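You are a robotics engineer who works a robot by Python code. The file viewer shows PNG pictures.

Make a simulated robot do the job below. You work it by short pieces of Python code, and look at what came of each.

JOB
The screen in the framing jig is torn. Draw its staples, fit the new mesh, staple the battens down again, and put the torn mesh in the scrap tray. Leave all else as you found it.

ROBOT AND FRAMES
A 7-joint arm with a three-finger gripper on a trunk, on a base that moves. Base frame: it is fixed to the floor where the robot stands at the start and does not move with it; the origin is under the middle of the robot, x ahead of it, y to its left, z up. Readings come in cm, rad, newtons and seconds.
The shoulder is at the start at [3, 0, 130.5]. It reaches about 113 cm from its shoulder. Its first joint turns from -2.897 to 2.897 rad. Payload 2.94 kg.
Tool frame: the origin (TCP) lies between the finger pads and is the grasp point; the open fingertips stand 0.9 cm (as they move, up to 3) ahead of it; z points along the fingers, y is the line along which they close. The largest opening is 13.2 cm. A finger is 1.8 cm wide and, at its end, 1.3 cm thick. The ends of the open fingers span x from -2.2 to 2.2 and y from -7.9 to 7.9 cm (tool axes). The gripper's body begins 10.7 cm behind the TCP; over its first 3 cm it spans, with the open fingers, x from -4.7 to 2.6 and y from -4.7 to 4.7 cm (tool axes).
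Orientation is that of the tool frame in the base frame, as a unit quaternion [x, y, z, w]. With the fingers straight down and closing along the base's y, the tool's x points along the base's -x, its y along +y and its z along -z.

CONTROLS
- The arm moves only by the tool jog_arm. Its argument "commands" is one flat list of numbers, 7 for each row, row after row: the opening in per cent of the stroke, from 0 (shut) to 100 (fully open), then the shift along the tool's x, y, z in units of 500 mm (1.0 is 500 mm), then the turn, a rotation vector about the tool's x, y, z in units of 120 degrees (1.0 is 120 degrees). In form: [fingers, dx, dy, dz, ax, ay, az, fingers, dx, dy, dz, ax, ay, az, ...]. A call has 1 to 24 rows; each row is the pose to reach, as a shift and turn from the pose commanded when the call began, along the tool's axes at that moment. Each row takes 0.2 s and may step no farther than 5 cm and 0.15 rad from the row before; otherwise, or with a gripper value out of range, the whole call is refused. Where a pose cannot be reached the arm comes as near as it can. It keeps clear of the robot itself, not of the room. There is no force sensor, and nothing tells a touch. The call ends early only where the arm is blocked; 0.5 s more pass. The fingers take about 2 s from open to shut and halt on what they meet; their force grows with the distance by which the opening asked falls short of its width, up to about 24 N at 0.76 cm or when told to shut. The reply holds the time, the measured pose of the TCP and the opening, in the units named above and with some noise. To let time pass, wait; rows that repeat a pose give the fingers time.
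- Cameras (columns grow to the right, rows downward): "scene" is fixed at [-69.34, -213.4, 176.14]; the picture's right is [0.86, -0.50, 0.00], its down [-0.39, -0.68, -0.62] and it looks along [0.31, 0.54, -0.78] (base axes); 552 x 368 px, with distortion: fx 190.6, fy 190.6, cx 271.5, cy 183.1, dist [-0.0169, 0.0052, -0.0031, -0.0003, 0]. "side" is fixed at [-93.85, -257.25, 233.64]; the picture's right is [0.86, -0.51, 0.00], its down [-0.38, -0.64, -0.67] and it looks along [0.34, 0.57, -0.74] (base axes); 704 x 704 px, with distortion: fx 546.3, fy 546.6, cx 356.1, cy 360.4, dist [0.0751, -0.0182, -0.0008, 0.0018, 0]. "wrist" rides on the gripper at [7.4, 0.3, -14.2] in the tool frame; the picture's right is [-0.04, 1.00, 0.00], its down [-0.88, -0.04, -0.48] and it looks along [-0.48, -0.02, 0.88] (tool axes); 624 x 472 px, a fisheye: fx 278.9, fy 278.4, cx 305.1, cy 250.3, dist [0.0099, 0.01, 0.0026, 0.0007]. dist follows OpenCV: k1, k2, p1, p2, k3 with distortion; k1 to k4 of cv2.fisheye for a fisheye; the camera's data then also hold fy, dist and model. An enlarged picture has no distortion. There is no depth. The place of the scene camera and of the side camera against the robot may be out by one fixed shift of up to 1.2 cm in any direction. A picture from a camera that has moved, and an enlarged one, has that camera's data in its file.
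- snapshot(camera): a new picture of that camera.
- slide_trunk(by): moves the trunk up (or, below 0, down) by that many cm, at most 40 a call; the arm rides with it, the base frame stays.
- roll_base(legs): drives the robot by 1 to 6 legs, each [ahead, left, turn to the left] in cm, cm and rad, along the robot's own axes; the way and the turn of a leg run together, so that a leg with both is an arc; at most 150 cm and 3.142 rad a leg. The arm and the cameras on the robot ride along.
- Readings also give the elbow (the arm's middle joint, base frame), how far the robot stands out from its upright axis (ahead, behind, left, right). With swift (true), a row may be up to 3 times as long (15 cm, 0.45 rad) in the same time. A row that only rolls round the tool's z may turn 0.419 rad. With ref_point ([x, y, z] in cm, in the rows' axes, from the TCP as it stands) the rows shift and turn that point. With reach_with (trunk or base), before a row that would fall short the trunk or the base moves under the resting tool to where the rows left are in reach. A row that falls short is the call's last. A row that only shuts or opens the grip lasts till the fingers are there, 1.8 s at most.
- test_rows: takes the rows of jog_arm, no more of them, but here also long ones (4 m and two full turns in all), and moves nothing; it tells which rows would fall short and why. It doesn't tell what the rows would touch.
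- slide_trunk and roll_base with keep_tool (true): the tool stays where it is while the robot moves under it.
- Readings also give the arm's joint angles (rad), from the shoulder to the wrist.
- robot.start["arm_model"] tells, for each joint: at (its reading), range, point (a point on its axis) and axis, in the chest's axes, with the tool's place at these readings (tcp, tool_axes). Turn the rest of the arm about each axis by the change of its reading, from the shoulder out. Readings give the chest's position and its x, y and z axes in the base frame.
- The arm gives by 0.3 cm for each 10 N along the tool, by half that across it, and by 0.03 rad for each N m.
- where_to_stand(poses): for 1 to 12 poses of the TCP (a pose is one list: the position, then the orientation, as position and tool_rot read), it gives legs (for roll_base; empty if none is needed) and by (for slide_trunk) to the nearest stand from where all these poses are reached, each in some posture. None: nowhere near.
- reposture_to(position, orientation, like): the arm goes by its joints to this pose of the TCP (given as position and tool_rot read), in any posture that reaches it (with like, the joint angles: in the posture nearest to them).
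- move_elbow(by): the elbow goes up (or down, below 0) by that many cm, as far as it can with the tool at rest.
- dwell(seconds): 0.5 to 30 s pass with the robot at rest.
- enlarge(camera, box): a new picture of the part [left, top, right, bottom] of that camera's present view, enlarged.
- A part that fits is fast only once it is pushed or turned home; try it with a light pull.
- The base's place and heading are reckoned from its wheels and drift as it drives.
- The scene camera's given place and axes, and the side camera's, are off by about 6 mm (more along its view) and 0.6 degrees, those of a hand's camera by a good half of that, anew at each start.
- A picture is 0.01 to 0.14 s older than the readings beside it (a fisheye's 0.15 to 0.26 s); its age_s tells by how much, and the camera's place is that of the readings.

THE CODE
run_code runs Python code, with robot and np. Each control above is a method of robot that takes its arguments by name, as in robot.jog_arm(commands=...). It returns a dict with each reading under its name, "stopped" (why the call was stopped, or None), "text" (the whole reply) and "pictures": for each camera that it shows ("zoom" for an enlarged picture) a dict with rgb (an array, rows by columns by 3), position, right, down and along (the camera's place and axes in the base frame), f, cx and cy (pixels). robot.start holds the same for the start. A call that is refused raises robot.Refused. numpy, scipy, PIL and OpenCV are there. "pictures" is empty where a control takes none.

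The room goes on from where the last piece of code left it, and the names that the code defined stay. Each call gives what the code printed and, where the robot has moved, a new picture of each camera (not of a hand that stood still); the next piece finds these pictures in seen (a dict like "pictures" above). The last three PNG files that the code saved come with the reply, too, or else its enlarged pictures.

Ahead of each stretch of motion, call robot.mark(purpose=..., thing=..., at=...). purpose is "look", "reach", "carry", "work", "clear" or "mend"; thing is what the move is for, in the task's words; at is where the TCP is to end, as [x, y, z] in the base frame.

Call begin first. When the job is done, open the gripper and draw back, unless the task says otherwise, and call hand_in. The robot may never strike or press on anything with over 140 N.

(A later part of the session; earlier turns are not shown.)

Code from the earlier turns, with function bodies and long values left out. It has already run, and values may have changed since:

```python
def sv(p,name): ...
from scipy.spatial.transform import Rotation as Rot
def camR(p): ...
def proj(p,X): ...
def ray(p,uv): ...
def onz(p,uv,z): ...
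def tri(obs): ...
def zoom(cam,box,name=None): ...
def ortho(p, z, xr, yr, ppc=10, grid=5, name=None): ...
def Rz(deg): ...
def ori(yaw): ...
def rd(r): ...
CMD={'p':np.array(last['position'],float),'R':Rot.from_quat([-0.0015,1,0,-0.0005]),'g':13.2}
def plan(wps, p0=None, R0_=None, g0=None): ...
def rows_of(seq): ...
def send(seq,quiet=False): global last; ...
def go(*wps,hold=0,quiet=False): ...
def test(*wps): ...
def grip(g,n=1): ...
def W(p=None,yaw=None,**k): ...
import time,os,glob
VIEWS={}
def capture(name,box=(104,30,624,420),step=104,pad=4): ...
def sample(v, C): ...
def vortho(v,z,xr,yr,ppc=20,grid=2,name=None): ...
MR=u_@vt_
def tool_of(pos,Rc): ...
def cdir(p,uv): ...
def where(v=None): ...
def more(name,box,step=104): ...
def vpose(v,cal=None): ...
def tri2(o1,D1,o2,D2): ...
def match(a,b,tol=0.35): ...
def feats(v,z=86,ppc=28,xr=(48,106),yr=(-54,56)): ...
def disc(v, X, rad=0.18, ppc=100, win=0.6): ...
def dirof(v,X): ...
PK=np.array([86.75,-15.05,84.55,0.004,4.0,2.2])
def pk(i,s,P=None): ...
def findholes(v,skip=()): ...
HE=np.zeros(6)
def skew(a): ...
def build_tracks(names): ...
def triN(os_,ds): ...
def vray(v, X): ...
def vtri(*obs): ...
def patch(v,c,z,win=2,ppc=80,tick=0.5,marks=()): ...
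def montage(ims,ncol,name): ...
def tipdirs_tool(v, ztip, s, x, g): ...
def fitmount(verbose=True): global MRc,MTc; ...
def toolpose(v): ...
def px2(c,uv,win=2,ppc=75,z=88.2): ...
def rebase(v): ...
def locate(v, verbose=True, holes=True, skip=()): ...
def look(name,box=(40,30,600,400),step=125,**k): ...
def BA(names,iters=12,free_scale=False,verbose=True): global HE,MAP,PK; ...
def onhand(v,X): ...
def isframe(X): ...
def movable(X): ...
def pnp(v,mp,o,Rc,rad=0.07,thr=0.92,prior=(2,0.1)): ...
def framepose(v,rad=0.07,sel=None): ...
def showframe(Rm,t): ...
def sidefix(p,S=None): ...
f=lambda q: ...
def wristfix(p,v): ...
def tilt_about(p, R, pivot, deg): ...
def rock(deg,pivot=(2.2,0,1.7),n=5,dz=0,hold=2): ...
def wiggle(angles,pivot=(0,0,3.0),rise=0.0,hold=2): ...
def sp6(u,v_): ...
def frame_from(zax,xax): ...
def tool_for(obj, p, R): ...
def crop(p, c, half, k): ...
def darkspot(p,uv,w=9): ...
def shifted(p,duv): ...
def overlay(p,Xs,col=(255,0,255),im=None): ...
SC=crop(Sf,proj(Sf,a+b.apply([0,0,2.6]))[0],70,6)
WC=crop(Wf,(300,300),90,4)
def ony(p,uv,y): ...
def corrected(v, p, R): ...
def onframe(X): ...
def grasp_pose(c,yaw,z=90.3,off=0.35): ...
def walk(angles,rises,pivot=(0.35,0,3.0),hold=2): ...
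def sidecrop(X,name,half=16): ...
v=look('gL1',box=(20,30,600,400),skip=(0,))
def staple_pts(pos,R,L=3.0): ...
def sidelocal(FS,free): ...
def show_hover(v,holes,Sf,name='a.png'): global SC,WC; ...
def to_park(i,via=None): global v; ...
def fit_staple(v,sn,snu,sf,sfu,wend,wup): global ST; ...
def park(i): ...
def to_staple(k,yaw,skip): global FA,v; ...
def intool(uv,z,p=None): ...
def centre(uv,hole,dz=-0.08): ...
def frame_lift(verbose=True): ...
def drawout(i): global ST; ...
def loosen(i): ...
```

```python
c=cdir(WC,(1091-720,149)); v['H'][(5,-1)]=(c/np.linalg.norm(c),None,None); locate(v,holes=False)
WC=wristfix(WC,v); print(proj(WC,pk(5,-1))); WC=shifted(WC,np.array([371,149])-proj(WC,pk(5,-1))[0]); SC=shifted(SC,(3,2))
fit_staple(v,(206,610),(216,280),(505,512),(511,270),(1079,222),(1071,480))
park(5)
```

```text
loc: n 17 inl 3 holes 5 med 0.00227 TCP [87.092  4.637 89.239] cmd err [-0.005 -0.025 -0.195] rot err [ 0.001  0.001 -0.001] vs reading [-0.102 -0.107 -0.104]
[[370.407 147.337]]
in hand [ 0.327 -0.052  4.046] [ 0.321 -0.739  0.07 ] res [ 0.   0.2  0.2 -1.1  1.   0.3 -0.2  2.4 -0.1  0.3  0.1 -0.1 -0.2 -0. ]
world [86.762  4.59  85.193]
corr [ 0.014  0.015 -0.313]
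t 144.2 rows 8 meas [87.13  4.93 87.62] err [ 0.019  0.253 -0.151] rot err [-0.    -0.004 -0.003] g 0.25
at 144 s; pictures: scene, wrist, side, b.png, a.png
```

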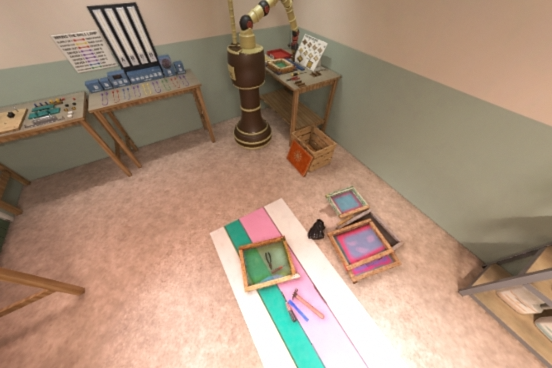

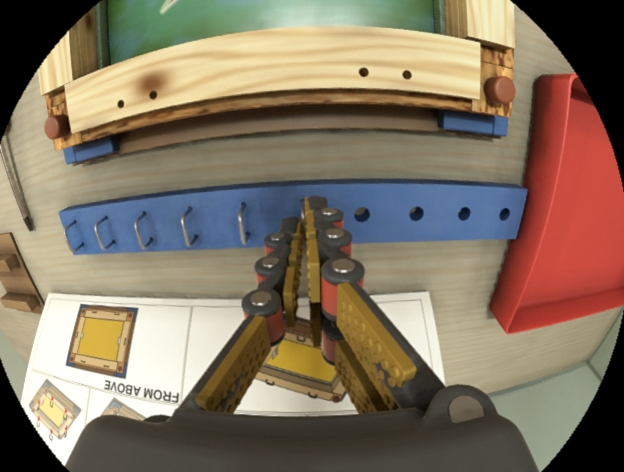

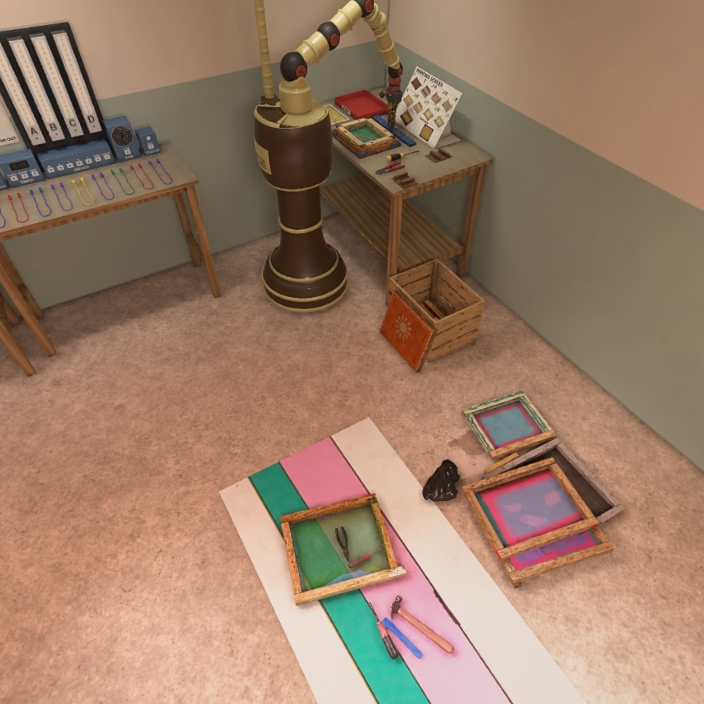

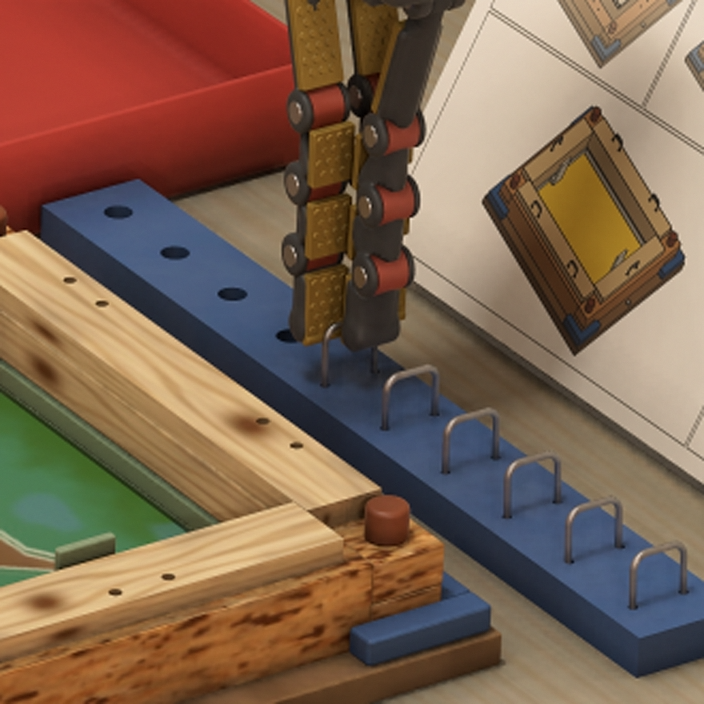

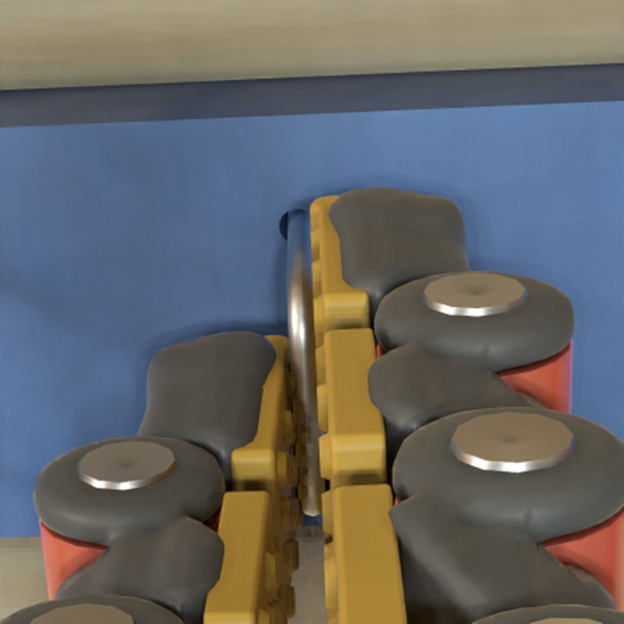

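```python
import pickle
GOFF=np.array([-0.095,-0.225,0.05])
for v_ in VIEWS.values():
    if not v_.get('goff'): v_['position']=v_['position']+GOFF; v_['goff']=True
_cap0=capture
def capture(name,box=(104,30,624,420),step=104,pad=4):
    v=_cap0(name,box,step,pad); v['position']=v['position']+GOFF; v['goff']=True; return v
EARLY=['h1','h2','gR0b','gR1']
FMAP0=[m for m in MAP if isframe(m[0])]
def movable(X): return 54.9<X[0]<79.7 and -12.75<X[1]<17.9 and X[2]>83.3 and not(X[2]<85.2 and (X[0]<55.3 or X[1]<-12.55 or X[0]>79.4 or X[1]>17.6))
_bt=build_tracks
def build_tracks(names):
    out=[]
    for t in _bt(names):
        os_=[vpose(VIEWS[n])[0] for n,_ in t]; ds=[vpose(VIEWS[n])[1].T@VIEWS[n]['F']['C'][i] for n,i in t]; X,w=triN(os_,ds)
        if KEEP(X): out.append(t)
        else:
            t=[x for x in t if x[0] in EARLY]
            if len(t)>1: out.append(t)
    return out
KEEP=lambda X: not movable(X) and not (85<X[0]<88.7 and -16<X[1]<5.5 and X[2]>84.6)
ANCHOR=PK[:4].copy(); HE[:3]=MR@np.array([-0.125,0.205,0])
NAMES=EARLY+['gR9','gR13','pR0','pR1','gL0','gL1','p1','p2','p3','p4','p5','gFR0','gFL0','gNR0','gNL0']
t0=time.time(); BA(NAMES,iters=14); print(time.time()-t0); fitmount()
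for n in NAMES:
    a,b=toolpose(VIEWS[n]); print(n,a,a-VIEWS[n]['cmd'][0],(b*VIEWS[n]['cmd'][1].inv()).as_rotvec())
_=vortho(VIEWS['pR0'],85.3,(82,102),(-44,-20),ppc=30,name='a.png')
_=vortho(VIEWS['h2'],85.3,(52,72),(-56,-32),ppc=30,name='b.png')
_=vortho(VIEWS['gR13'],85.3,(82,102),(-44,-20),ppc=30,name='c.png')
```

```text
tracks 1586 good 1067 median res 0.00023 hole res cm [0.004 0.011 0.025]
PK [ 86.834 -15.378  84.334   0.005   4.      2.2  ] HE [0.197 0.109 0.087 0.001 0.008 0.004]
h1 prior res [-0.035  0.034 -0.17  -0.     0.001  0.   ]
h2 prior res [ 0.06  -0.053 -0.005 -0.005 -0.001  0.   ]
gR0b prior res [-0.086 -0.044 -0.085  0.    -0.001  0.001]
gR1 prior res [-0.015  0.053 -0.015  0.001  0.001  0.001]
gR9 prior res [ 0.182  0.093  0.023  0.002 -0.001 -0.001]
gR13 prior res [-0.017  0.008  0.112  0.002  0.001  0.   ]
pR0 prior res [ 0.051 -0.009 -0.008 -0.001 -0.001  0.001]
pR1 prior res [-0.074 -0.08   0.045 -0.001  0.001 -0.001]
gL0 prior res [ 0.105  0.067  0.105  0.    -0.    -0.001]
gL1 prior res [ 0.221 -0.086  0.018 -0.003  0.001  0.001]
p1 prior res [-0.065  0.011  0.038 -0.001 -0.002 -0.002]
p2 prior res [ 0.039  0.008  0.04  -0.002  0.001 -0.001]
p3 prior res [ 0.051  0.1   -0.037  0.001 -0.001  0.001]
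p4 prior res [-0.085  0.027 -0.015  0.     0.002  0.001]
p5 prior res [-0.174 -0.078 -0.126 -0.    -0.     0.001]
gFR0 prior res [ 0.025  0.068 -0.105 -0.     0.     0.001]
gFL0 prior res [ 0.025 -0.001  0.094 -0.    -0.     0.   ]
gNR0 prior res [-0.018 -0.061  0.003  0.002  0.    -0.001]
gNL0 prior res [-0.049  0.081 -0.049 -0.001  0.    -0.001]
36.74768829345703
mount [  7.323   0.499 -14.195   1.711   2.157   0.049] 0.03857323964479553
h1 [ 65.22  -10.699  99.994] [ 0.22  -0.199 -0.006] [ 0.004  0.001 -0.001]
h2 [ 67.184 -11.081  93.776] [-0.016 -0.381  0.176] [-0.005  0.001 -0.001]
gR0b [ 67.206 -11.015  90.437] [ 0.006 -0.045 -0.163] [ 0.002 -0.     0.002]
gR1 [ 67.185 -11.001  90.472] [-0.015 -0.031 -0.128] [0.001 0.    0.003]
gR9 [ 67.047 -10.803  90.168] [0.062 0.009 0.23 ] [0.011 0.018 0.003]
gR13 [ 67.443 -10.852  91.761] [ 0.008 -0.043  0.013] [-0.    -0.004  0.002]
pR0 [ 87.078 -15.456  88.591] [-0.019 -0.081 -0.117] [-0.002 -0.     0.002]
pR1 [ 87.081 -15.303  87.388] [-0.013 -0.008 -0.107] [0.003 0.003 0.002]
gL0 [67.479 16.049 90.378] [ 0.036  0.18  -0.022] [ 0.002  0.001 -0.002]
gL1 [67.492 15.898 91.12 ] [ 0.05   0.029 -0.13 ] [ 0.004  0.002 -0.002]
p1 [ 87.261 -11.408  89.251] [ 0.058 -0.062 -0.033] [ 0.002  0.002 -0.001]
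p2 [87.128 -7.407 89.426] [-0.033 -0.07  -0.008] [ 0.     0.003 -0.002]
p3 [87.17  -3.327 89.361] [ 0.031  0.01  -0.073] [-0.005  0.    -0.004]
p4 [87.094  0.697 89.328] [-0.024  0.034 -0.106] [-0.003 -0.002  0.002]
p5 [87.079  4.634 89.272] [-0.019 -0.028 -0.162] [ 0.002  0.    -0.001]
gFR0 [77.634 -4.241 90.257] [-0.071 -0.024 -0.043] [ 0.001  0.004 -0.002]
gFL0 [77.766  8.535 90.261] [-0.038 -0.101 -0.039] [ 0.003  0.    -0.001]
gNR0 [56.935 -4.385 90.221] [-0.079 -0.046 -0.079] [-0.001 -0.001  0.001]
gNL0 [56.797  8.558 90.274] [-0.104 -0.056 -0.026] [-0.002 -0.001  0.002]
at 144 s; pictures: a.png, b.png, c.png
```

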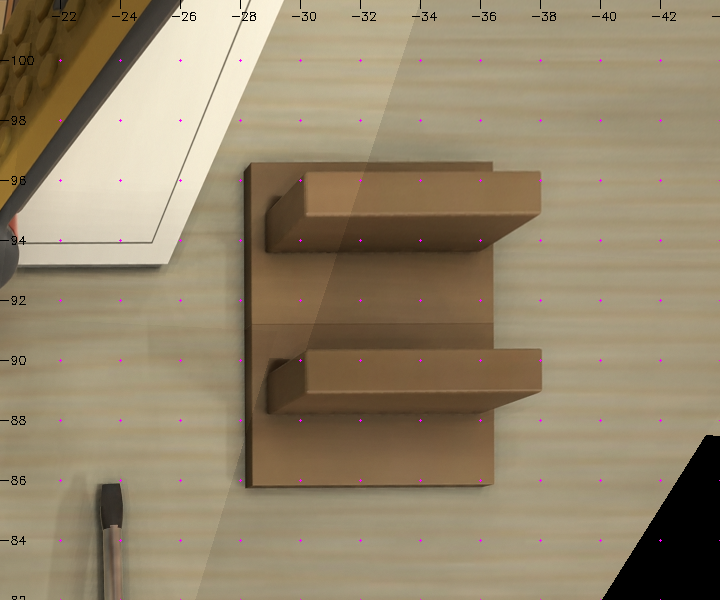

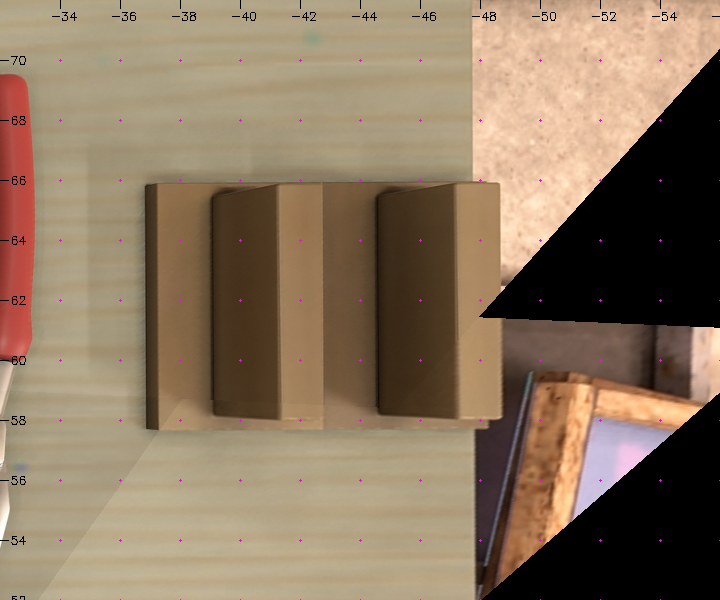

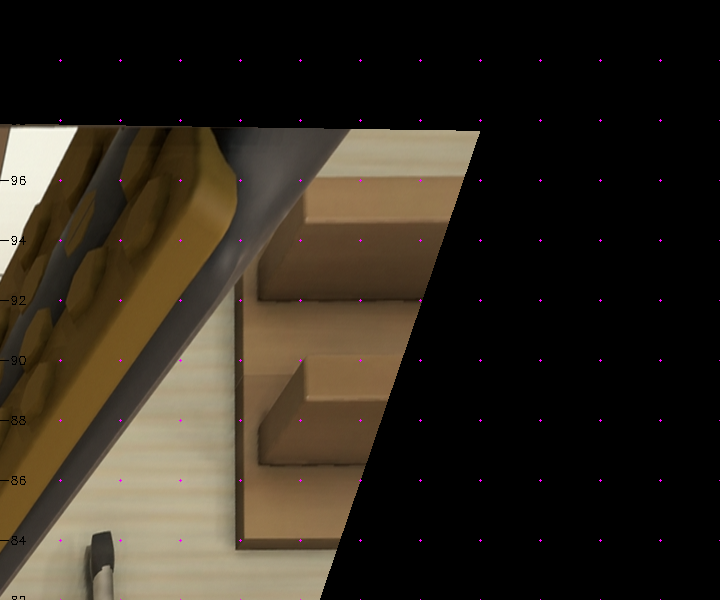

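```python
P2=lambda u,v_:(102-v_/30,-20-u/30,85.3)
P1=lambda u,v_:(72-v_/30,-32-u/30,85.3)
X,e=vtri(('pR0',P2(305,392)),('gR13',P2(305,400))); print(X,e)
X,e=vtri(('pR0',P2(305,214)),('gR13',P2(305,222))); print(X,e)
def toz(n,X,z):
    o,d=vray(VIEWS[n],X); return o+d*(z-o[2])/d[2]
for uv in [(305,392),(541,390),(305,349),(541,349),(305,214),(541,213),(305,172),(541,172)]: print('r2',toz('pR0',P2(*uv),85.08))
for uv in [(280,418),(279,184),(322,184),(457,418),(456,184),(501,418),(500,184)]: print('r1',toz('h2',P1(*uv),85.08))
montage([patch(VIEWS[n],c,87.9,win=3,ppc=50) for n,c in (('h1',(67,13)),('gR0b',(67,13)),('gL0',(67,13)),('gNL0',(67,13)),('h1',(67,-8)),('gL0',(67,-8)),('gFR0',(67,-8)),('gNR0',(67,-8)))],4,'a.png')
_=vortho(VIEWS['gL0'],83.4,(50,75),(24,58),ppc=30,name='b.png')
test(W([71,-9.4,96],0),W([65.8,-48.4,96],0),W([65.8,-48.4,87],0),W([65.8,-48.4,96],0),W([71,14,96],0),W([95.6,-38,96],-90),W([95.6,-38,87],-90))
```

```text
[ 89.074 -30.439  84.99 ] [0.016 0.016]
[ 95.13  -30.459  84.967] [0.017 0.017]
r2 [ 89.031 -30.345  85.08 ]
r2 [ 89.099 -38.308  85.08 ]
r2 [ 90.482 -30.345  85.08 ]
r2 [ 90.482 -38.308  85.08 ]
r2 [ 95.037 -30.345  85.08 ]
r2 [ 95.071 -38.308  85.08 ]
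r2 [ 96.454 -30.345  85.08 ]
r2 [ 96.454 -38.308  85.08 ]
r1 [ 58.049 -41.632  85.08 ]
r1 [ 65.925 -41.599  85.08 ]
r1 [ 65.925 -43.046  85.08 ]
r1 [ 58.049 -47.59   85.08 ]
r1 [ 65.925 -47.556  85.08 ]
r1 [ 58.049 -49.07   85.08 ]
r1 [ 65.925 -49.037  85.08 ]
54 every row is in reach
at 144 s; pictures: scene, wrist, side, a.png, b.png
```

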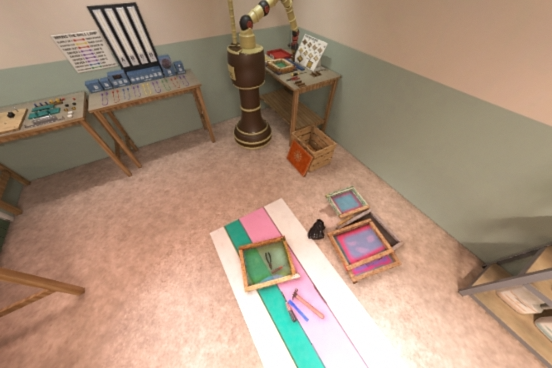

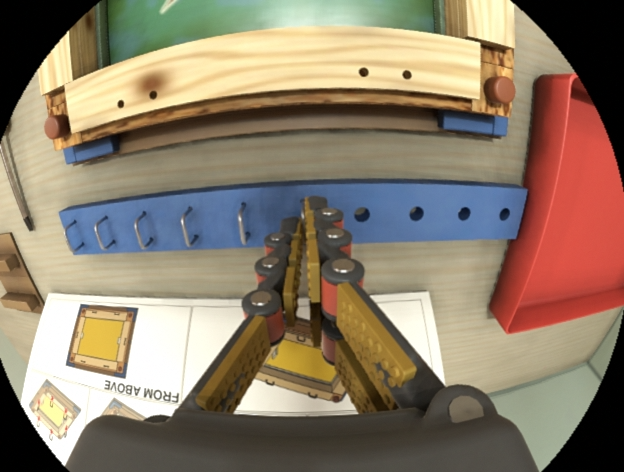

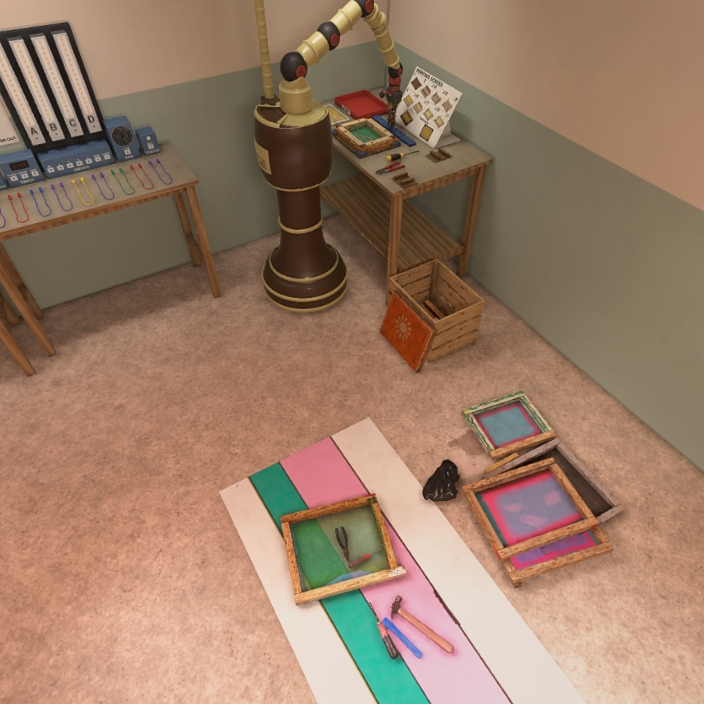

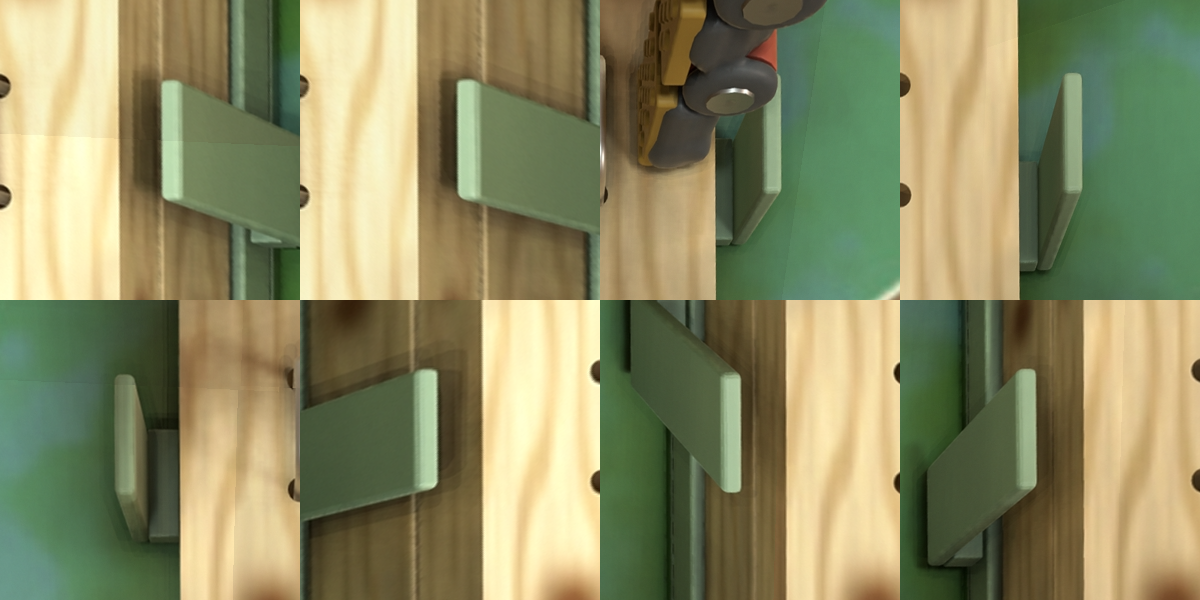

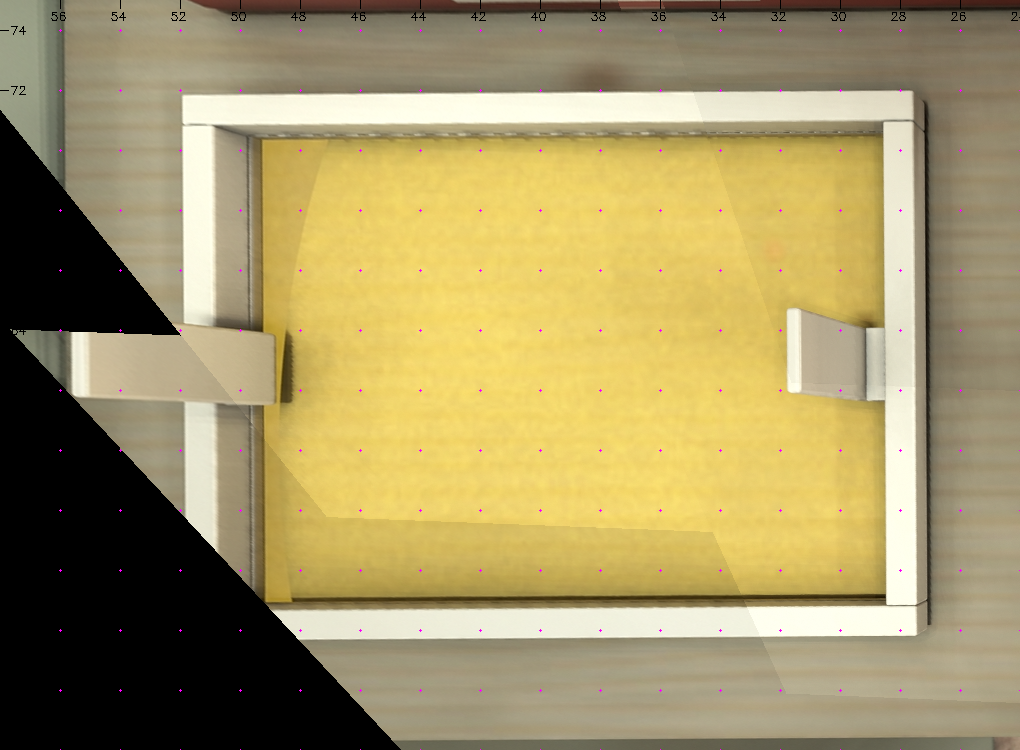

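```python
robot.mark(purpose='clear',thing='staple in the parking block',at=[float(x) for x in CMD['p']+[0,0,2]])
grip(1.5,1)
pg=np.array([71.35,-10.22,89.52]); p0=CMD['p'].copy()
robot.mark(purpose='reach',thing='right short batten',at=[float(x) for x in pg])
go(W(p0+[0,0,2.2],v=1.6),W([p0[0]-0.8,p0[1]-0.5,93.6],v=3,r=2.5),W(pg+[0,0,3.6],0.5,g=4.6,v=4.5,r=1.8),W(pg,0.5,v=1.3),hold=2)
v=look('bR0',box=(20,30,600,400),skip=range(6))
FA=zoom('wrist',[225,100,405,280],'a.png'); sidecrop([69,-10,88],'b.png')
_=vortho(v,88.15,(54,80),(-16,0),ppc=36,name='c.png')
```

```text
t 145.2 rows 1 meas [87.21  4.88 87.55] err [ 0.099  0.203 -0.221] rot err [-0.     0.002  0.001] g 1.5
t 147.9 rows 13 meas [ 71.28 -10.01  89.4 ] err [-0.07  0.21 -0.12] rot err [ 0.002  0.002 -0.001] g 4.52
bR0 15 tiles 28.6 s
loc: n 119 inl 75 holes 4 med 0.00065 TCP [ 71.38  -10.287  89.508] cmd err [ 0.03  -0.067 -0.012] rot err [0.002 0.002 0.002] vs reading [ 0.023  0.01  -0.056]
at 148 s; pictures: scene, wrist, side, a.png, b.png, c.png
```

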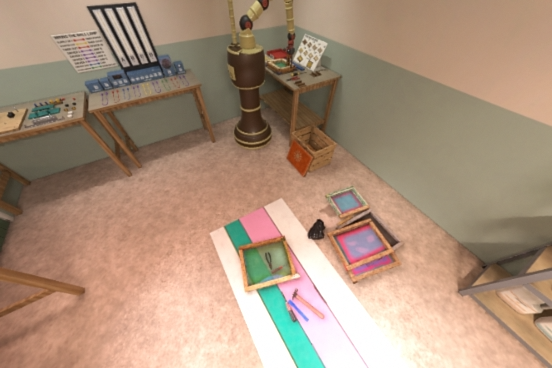

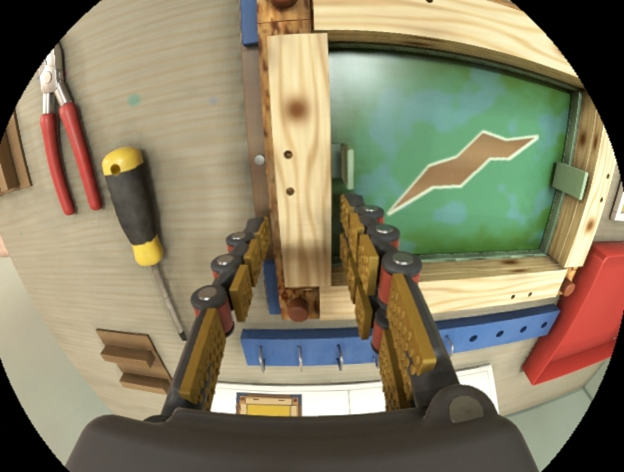

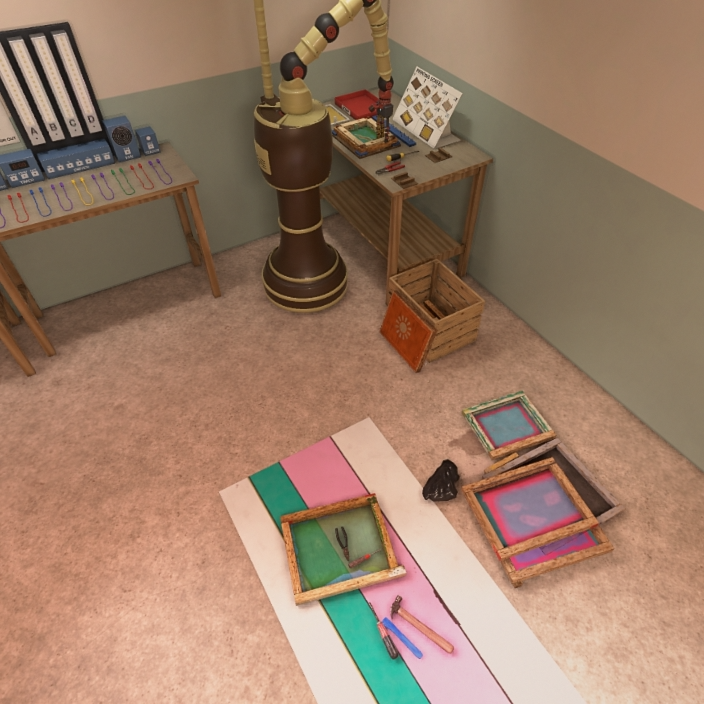

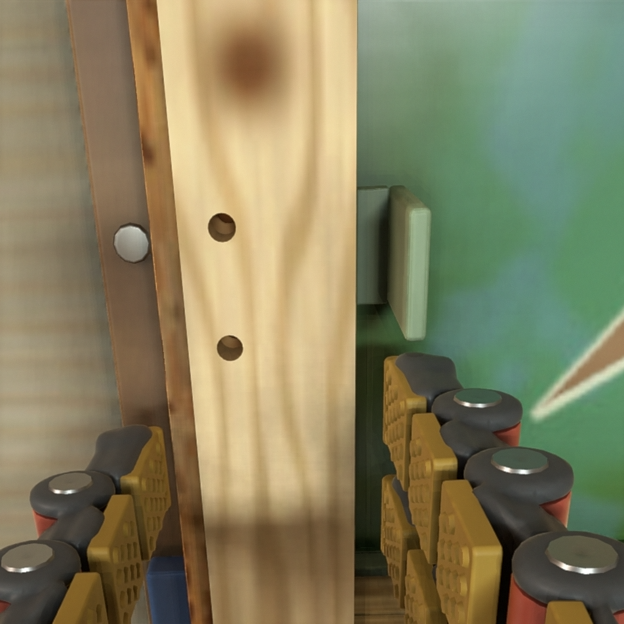

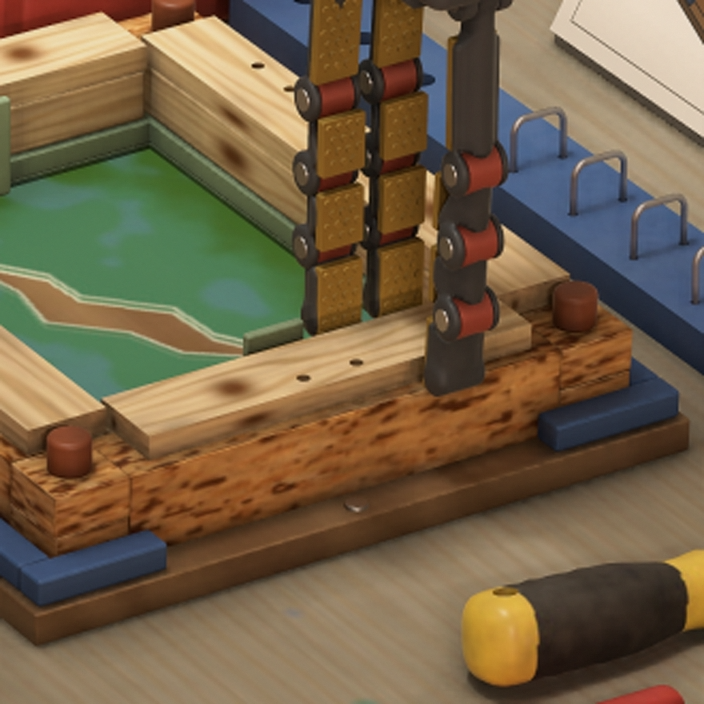

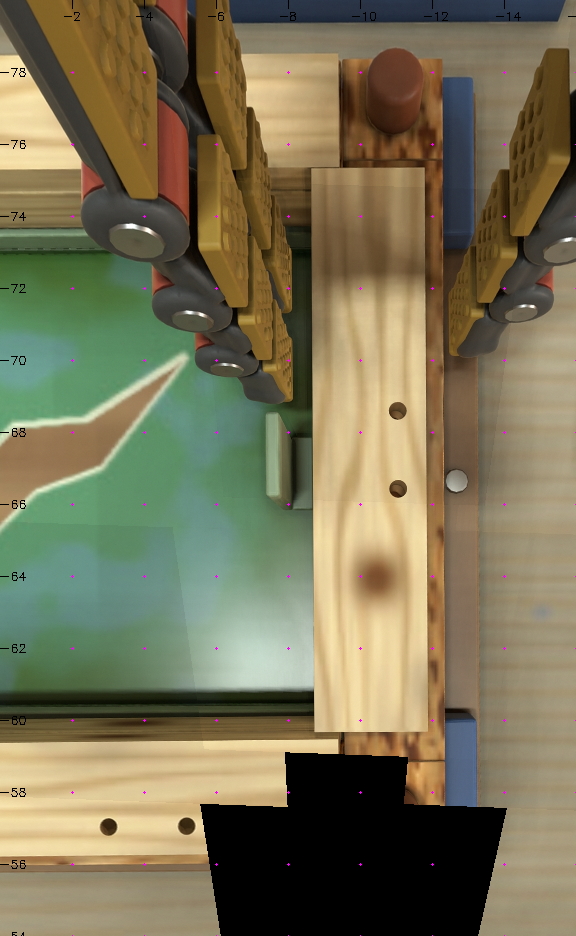

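```python
def hold_for(c,yaw,zt=88.15):
    a,b=toolpose(v); return (b.inv().apply(np.r_[c,zt]-a)*[1,0,1],Rot.identity())
BT=hold_for((67.5,-10.25),0); print(BT[0])
robot.mark(purpose='carry',thing='right short batten, to its rest',at=[65.9,-48.5,90])
grip(0,1)
pt,Rt=tool_for(BT,[62.0,-48.47,85.98+2.7],ori(0.2)); p0=CMD['p'].copy()
go(W(p0+[0,0,2.2],v=1.2),W(p0+[0,-0.5,4.6],v=2,r=1.8),dict(p=pt+[0.3,3,2.5],R=Rt,v=4.5,r=3),dict(p=pt,R=Rt,v=1.5),hold=2)
v=look('bR1',box=(165,30,600,400),holes=False)
sidecrop([61,-48,86],'a.png',18); FA=zoom('wrist',[215,20,415,280],'b.png'); zoom('side',[328,100,408,170],'c.png')
```

```text
[3.877 0.    1.366]
t 148.9 rows 1 meas [ 71.2  -10.11  89.47] err [-0.15  0.11 -0.05] rot err [-0.     0.004 -0.001] g 3.21
t 153.0 rows 17 meas [ 65.88 -48.33  89.9 ] err [ 0.003  0.126 -0.146] rot err [ 0.     0.    -0.001] g 3.21
bR1 12 tiles 21.7 s
loc: n 14 inl 5 holes 0 med 0.00164 TCP [ 65.964 -48.976  89.93 ] cmd err [ 0.087 -0.519 -0.116] rot err [ 0.001 -0.001  0.002] vs reading [ 0.002 -0.397 -0.017]
at 153 s; pictures: scene, wrist, side, a.png, b.png, c.png
```

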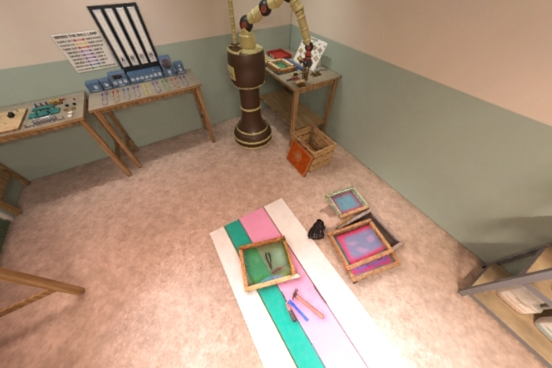

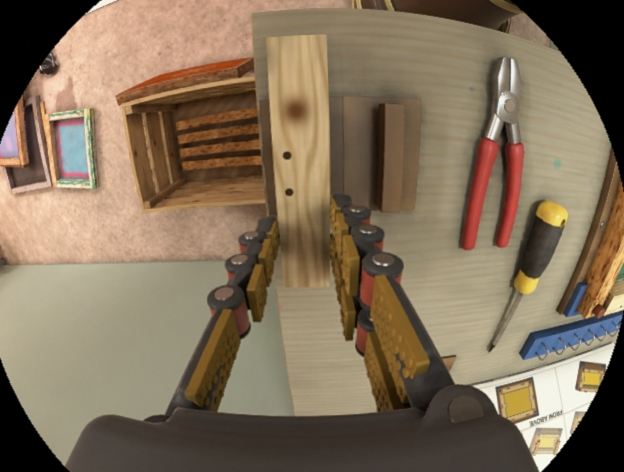

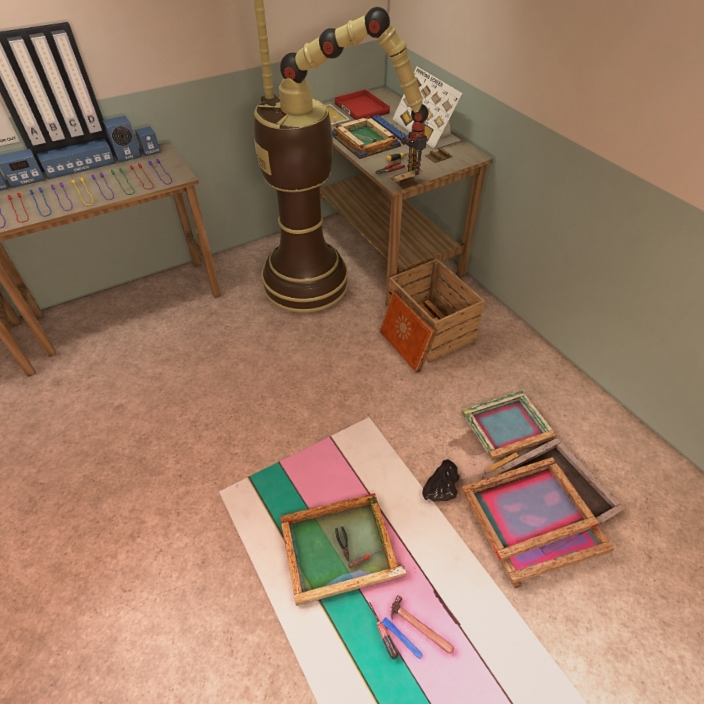

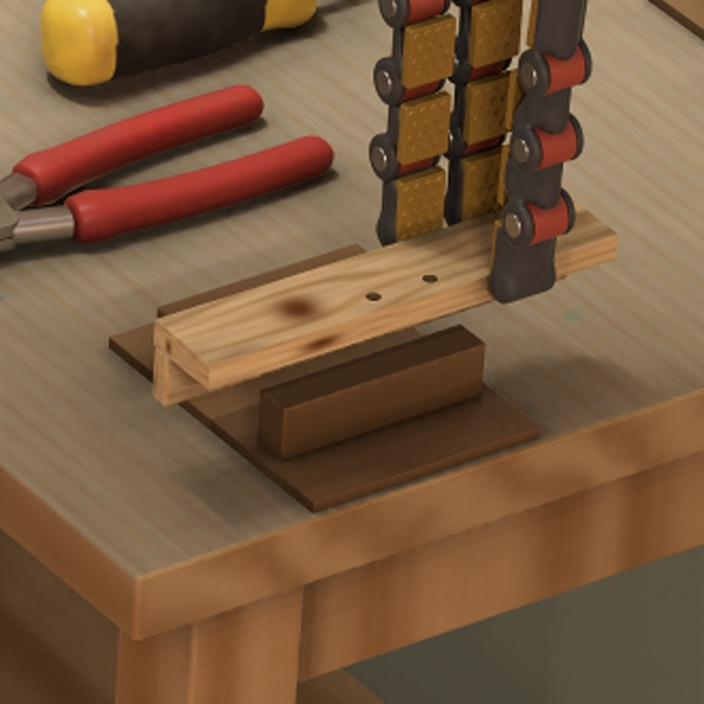

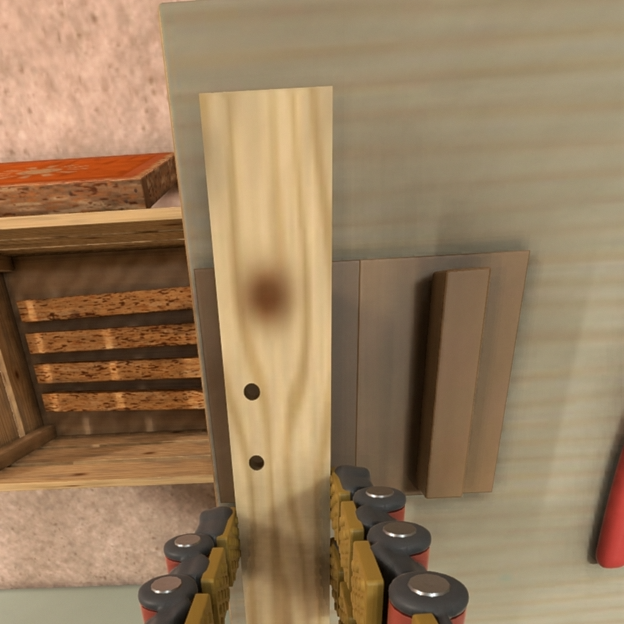

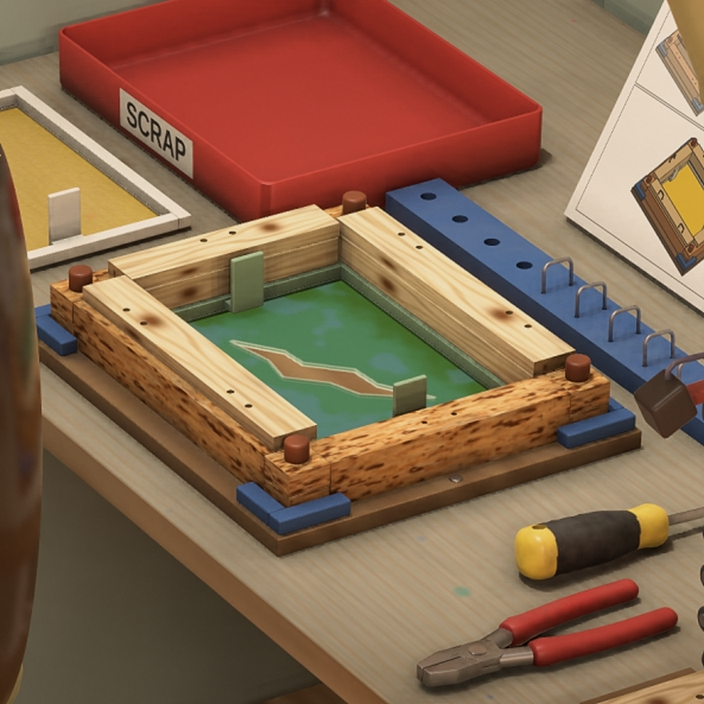

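```python
def readpose(v): v['pose']=(v['position']+v['Rc'].T@HE[:3],Rot.from_rotvec(HE[3:]).as_matrix()@v['Rc']); return toolpose(v)
a,b=readpose(v); print(a)
Wf=wristfix(FA,v)
for z in (84.98,):
    for uv in [(447,271),(489,268),(426,497),(462,496)]: print(onz(Wf,uv,z))
zt=(a+b.apply(BT[0]))[2]
for uv in [(199,94),(333,86),(251,391),(256,462)]: print(onz(Wf,uv,zt))
for uv in [(359,260),(528,252),(195,269)]: print(onz(Wf,uv,82.95))
```

```text
[ 65.915 -48.616  89.924]
[ 58.029 -42.963  84.98 ]
[ 58.001 -41.596  84.98 ]
[ 65.908 -42.924  84.98 ]
[ 65.92  -41.477  84.98 ]
[ 54.297 -50.144  88.566]
[ 54.297 -46.999  88.566]
[ 60.992 -49.415  88.566]
[ 63.155 -49.416  88.566]
[ 57.488 -45.629  82.95 ]
[ 57.499 -39.585  82.95 ]
[ 57.516 -51.611  82.95 ]
at 153 s; pictures: none, as the robot has not moved
```

```python
p0=CMD['p'].copy()
robot.mark(purpose='carry',thing='right short batten, onto its rest',at=[float(x) for x in p0+[0,0.55,-2.62]])
go(W(p0+[0,0.55,-0.25],v=0.5,r=0.2),W(p0+[0,0.55,-2.62],v=0.7))
REST={'R':(CMD['p'].copy(),CMD['R'])}
robot.mark(purpose='clear',thing='right short batten on its rest',at=[float(x) for x in CMD['p']+[0,0,4]])
grip(4.6,1)
sidecrop([61,-48,86],'a.png',18); FA=zoom('wrist',[215,20,415,280],'b.png')
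```

```text
t 154.4 rows 6 meas [ 65.76 -47.66  87.54] err [-0.117  0.246  0.114] rot err [-0.002  0.002 -0.001] g 3.21
t 155.6 rows 1 meas [ 65.91 -47.71  87.23] err [ 0.033  0.196 -0.196] rot err [-0.002  0.002 -0.001] g 4.6
at 156 s; pictures: scene, wrist, side, a.png, b.png
```

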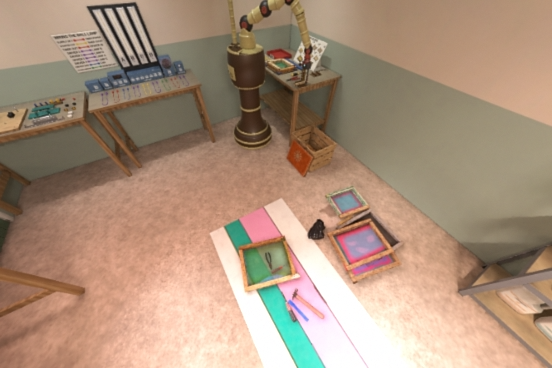

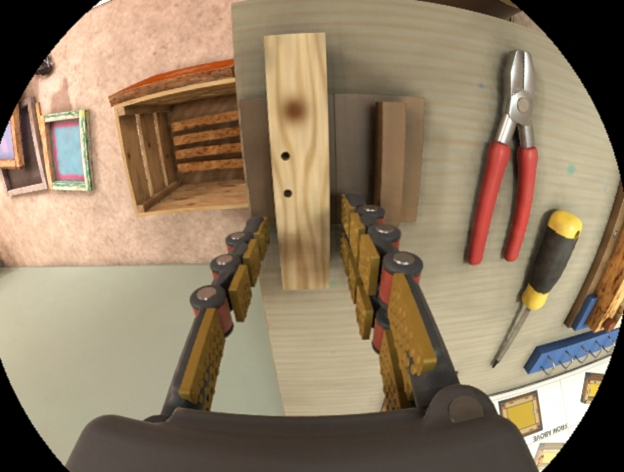

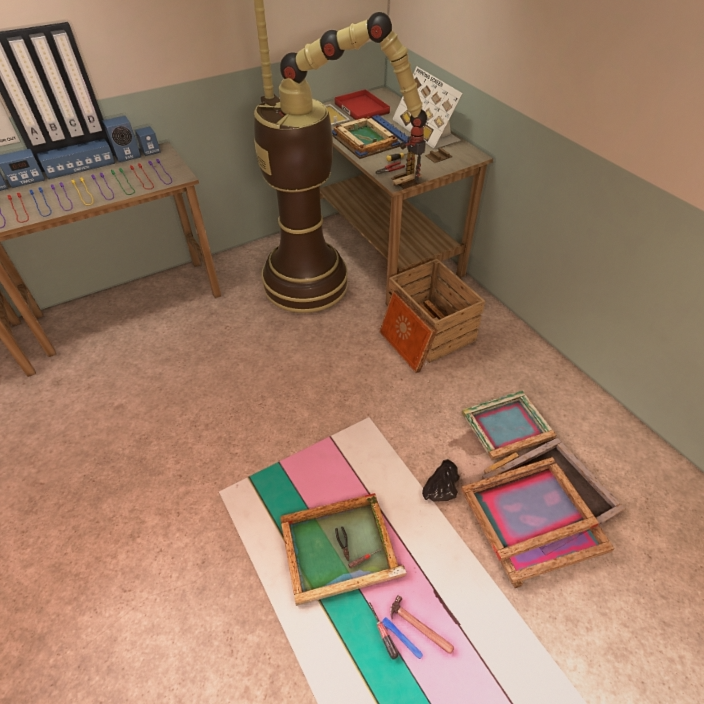

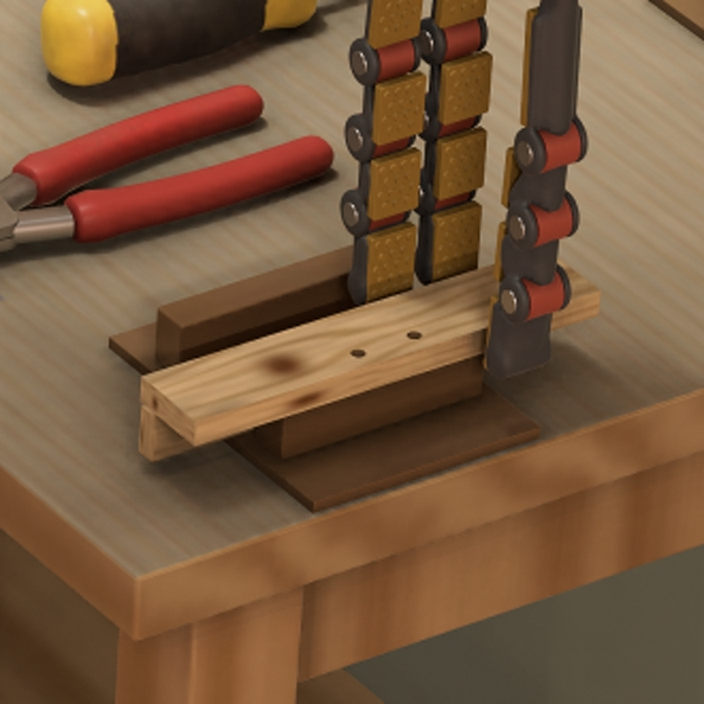

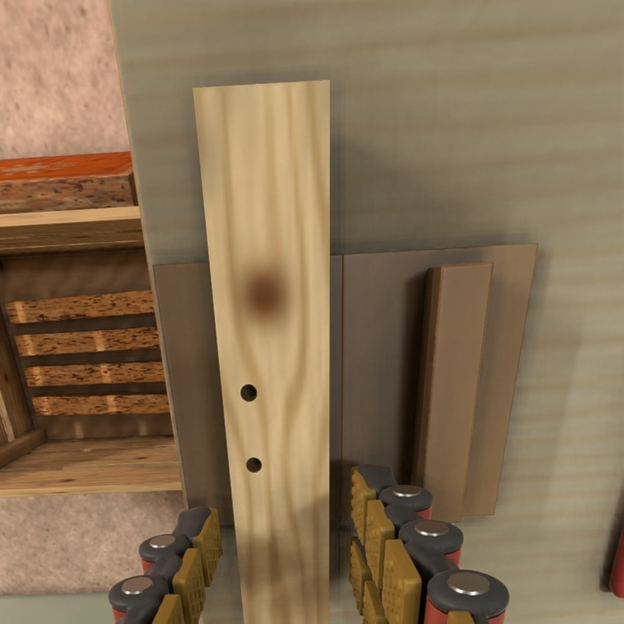

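```python
REST['R']=(REST['R'][0]+[0,0,0.0],REST['R'][1])
pg=np.array([71.1,15.2,89.5]); p0=CMD['p'].copy()
robot.mark(purpose='reach',thing='left short batten',at=[float(x) for x in pg])
go(W(p0+[0,0,2],v=1.6),W([p0[0]+0.3,p0[1]+1,94],v=3,r=3.5),W(pg+[0,-1,4.3],0.5,g=4.6,v=4.8,r=2.5),W(pg+[0,0,2],0.5,v=1.5),W(pg,0.5,v=1.3),hold=2)
v=look('bL0',box=(20,30,600,400),skip=range(6))
FA=zoom('wrist',[225,100,405,280],'a.png')
_=vortho(v,88.15,(56,80),(4,20),ppc=36,name='c.png')
```

```text
t 160.9 rows 22 meas [70.91 15.37 89.33] err [-0.19  0.17 -0.17] rot err [ 0.     0.    -0.003] g 4.6
bL0 15 tiles 26.2 s
loc: n 62 inl 39 holes 4 med 0.00068 TCP [71.051 15.19  89.425] cmd err [-0.049 -0.01  -0.075] rot err [-0.     0.     0.001] vs reading [-0.002  0.088 -0.003]
at 161 s; pictures: scene, wrist, side, a.png, c.png
```

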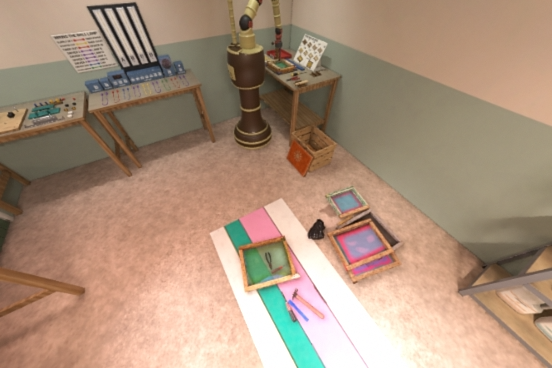

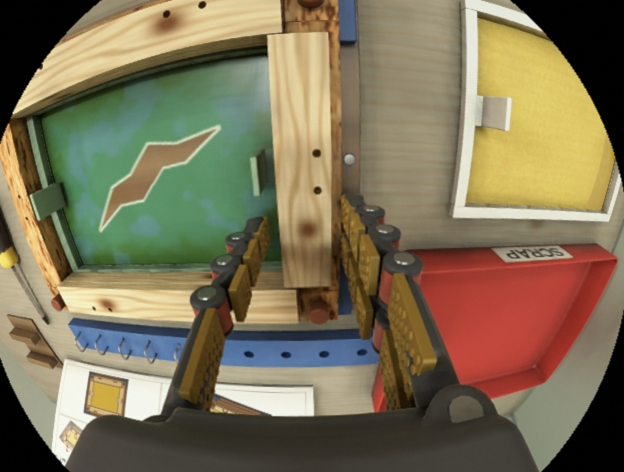

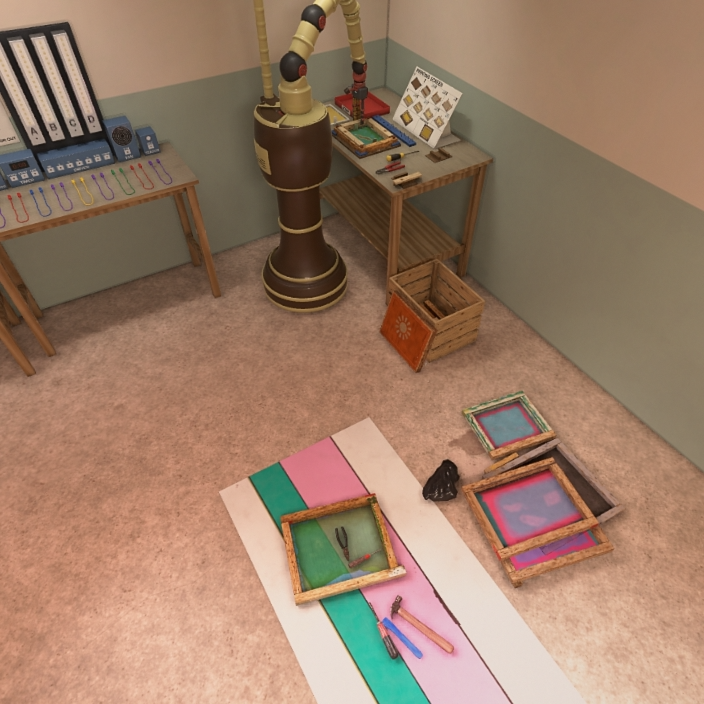

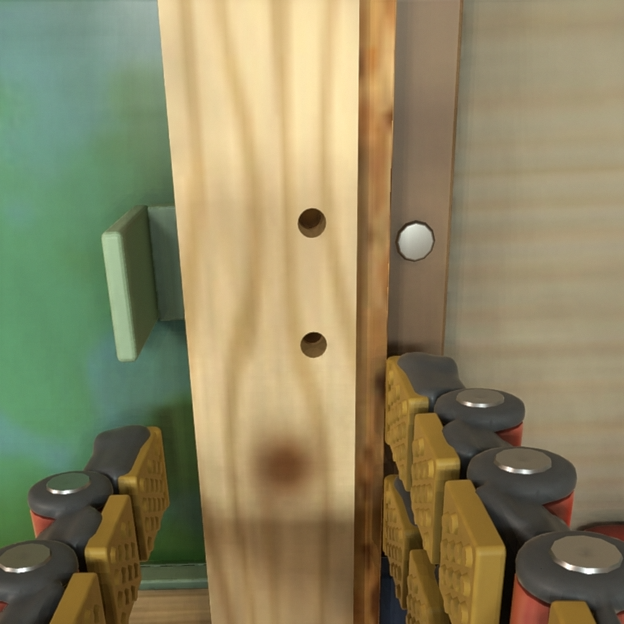

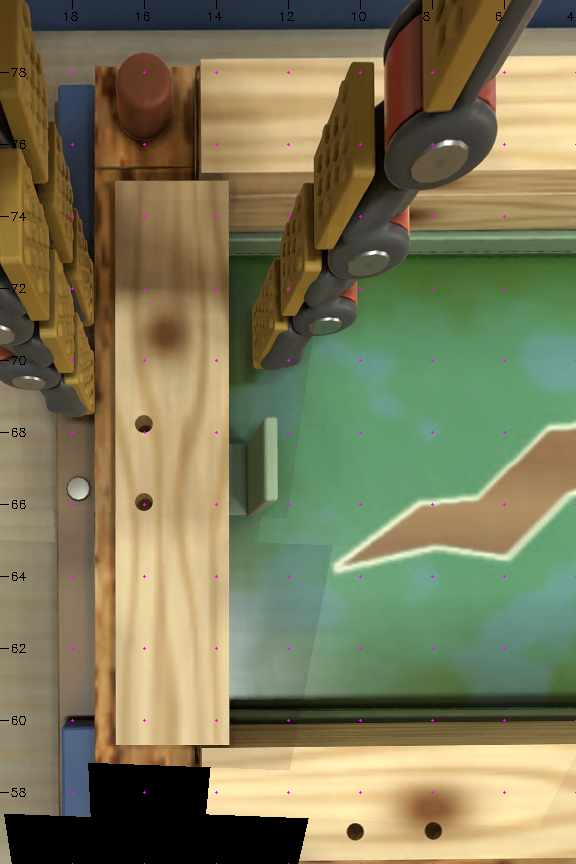

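```python
BT=hold_for((67.15,15.23),0); print(BT[0])
robot.mark(purpose='carry',thing='left short batten, to its rest',at=[95.6,-38.8,90])
grip(0,1)
pt,Rt=tool_for(BT,[95.55,-34.9,86.1+2.7],ori(-90+0.2)); p0=CMD['p'].copy()
go(W(p0+[0,0,2.2],v=1.2),W(p0+[0.3,-0.6,5.0],v=2,r=2),dict(p=[89,-33,93.6],R=Rt,v=4.6,r=5),dict(p=pt+[0,0,2.2],v=3,r=1.5),dict(p=pt,R=Rt,v=1.3),hold=2)
v=look('bL1',box=(40,30,600,400),holes=False)
sidecrop([93,-35,86],'a.png',18); FA=zoom('wrist',[185,20,415,280],'b.png')
```

```text
[3.9   0.    1.276]
t 162.0 rows 1 meas [70.93 15.39 89.37] err [-0.17  0.19 -0.13] rot err [-0.006  0.002 -0.003] g 3.16
t 167.4 rows 23 meas [ 95.5  -38.41  89.91] err [-0.064  0.39  -0.166] rot err [0.001 0.001 0.002] g 3.16
bL1 15 tiles 27.2 s
loc: n 18 inl 7 holes 0 med 0.00314 TCP [ 95.616 -38.92   89.977] cmd err [ 0.052 -0.121 -0.099] rot err [0.003 0.    0.002] vs reading [ 0.126 -0.149  0.07 ]
at 167 s; pictures: scene, wrist, side, a.png, b.png
```

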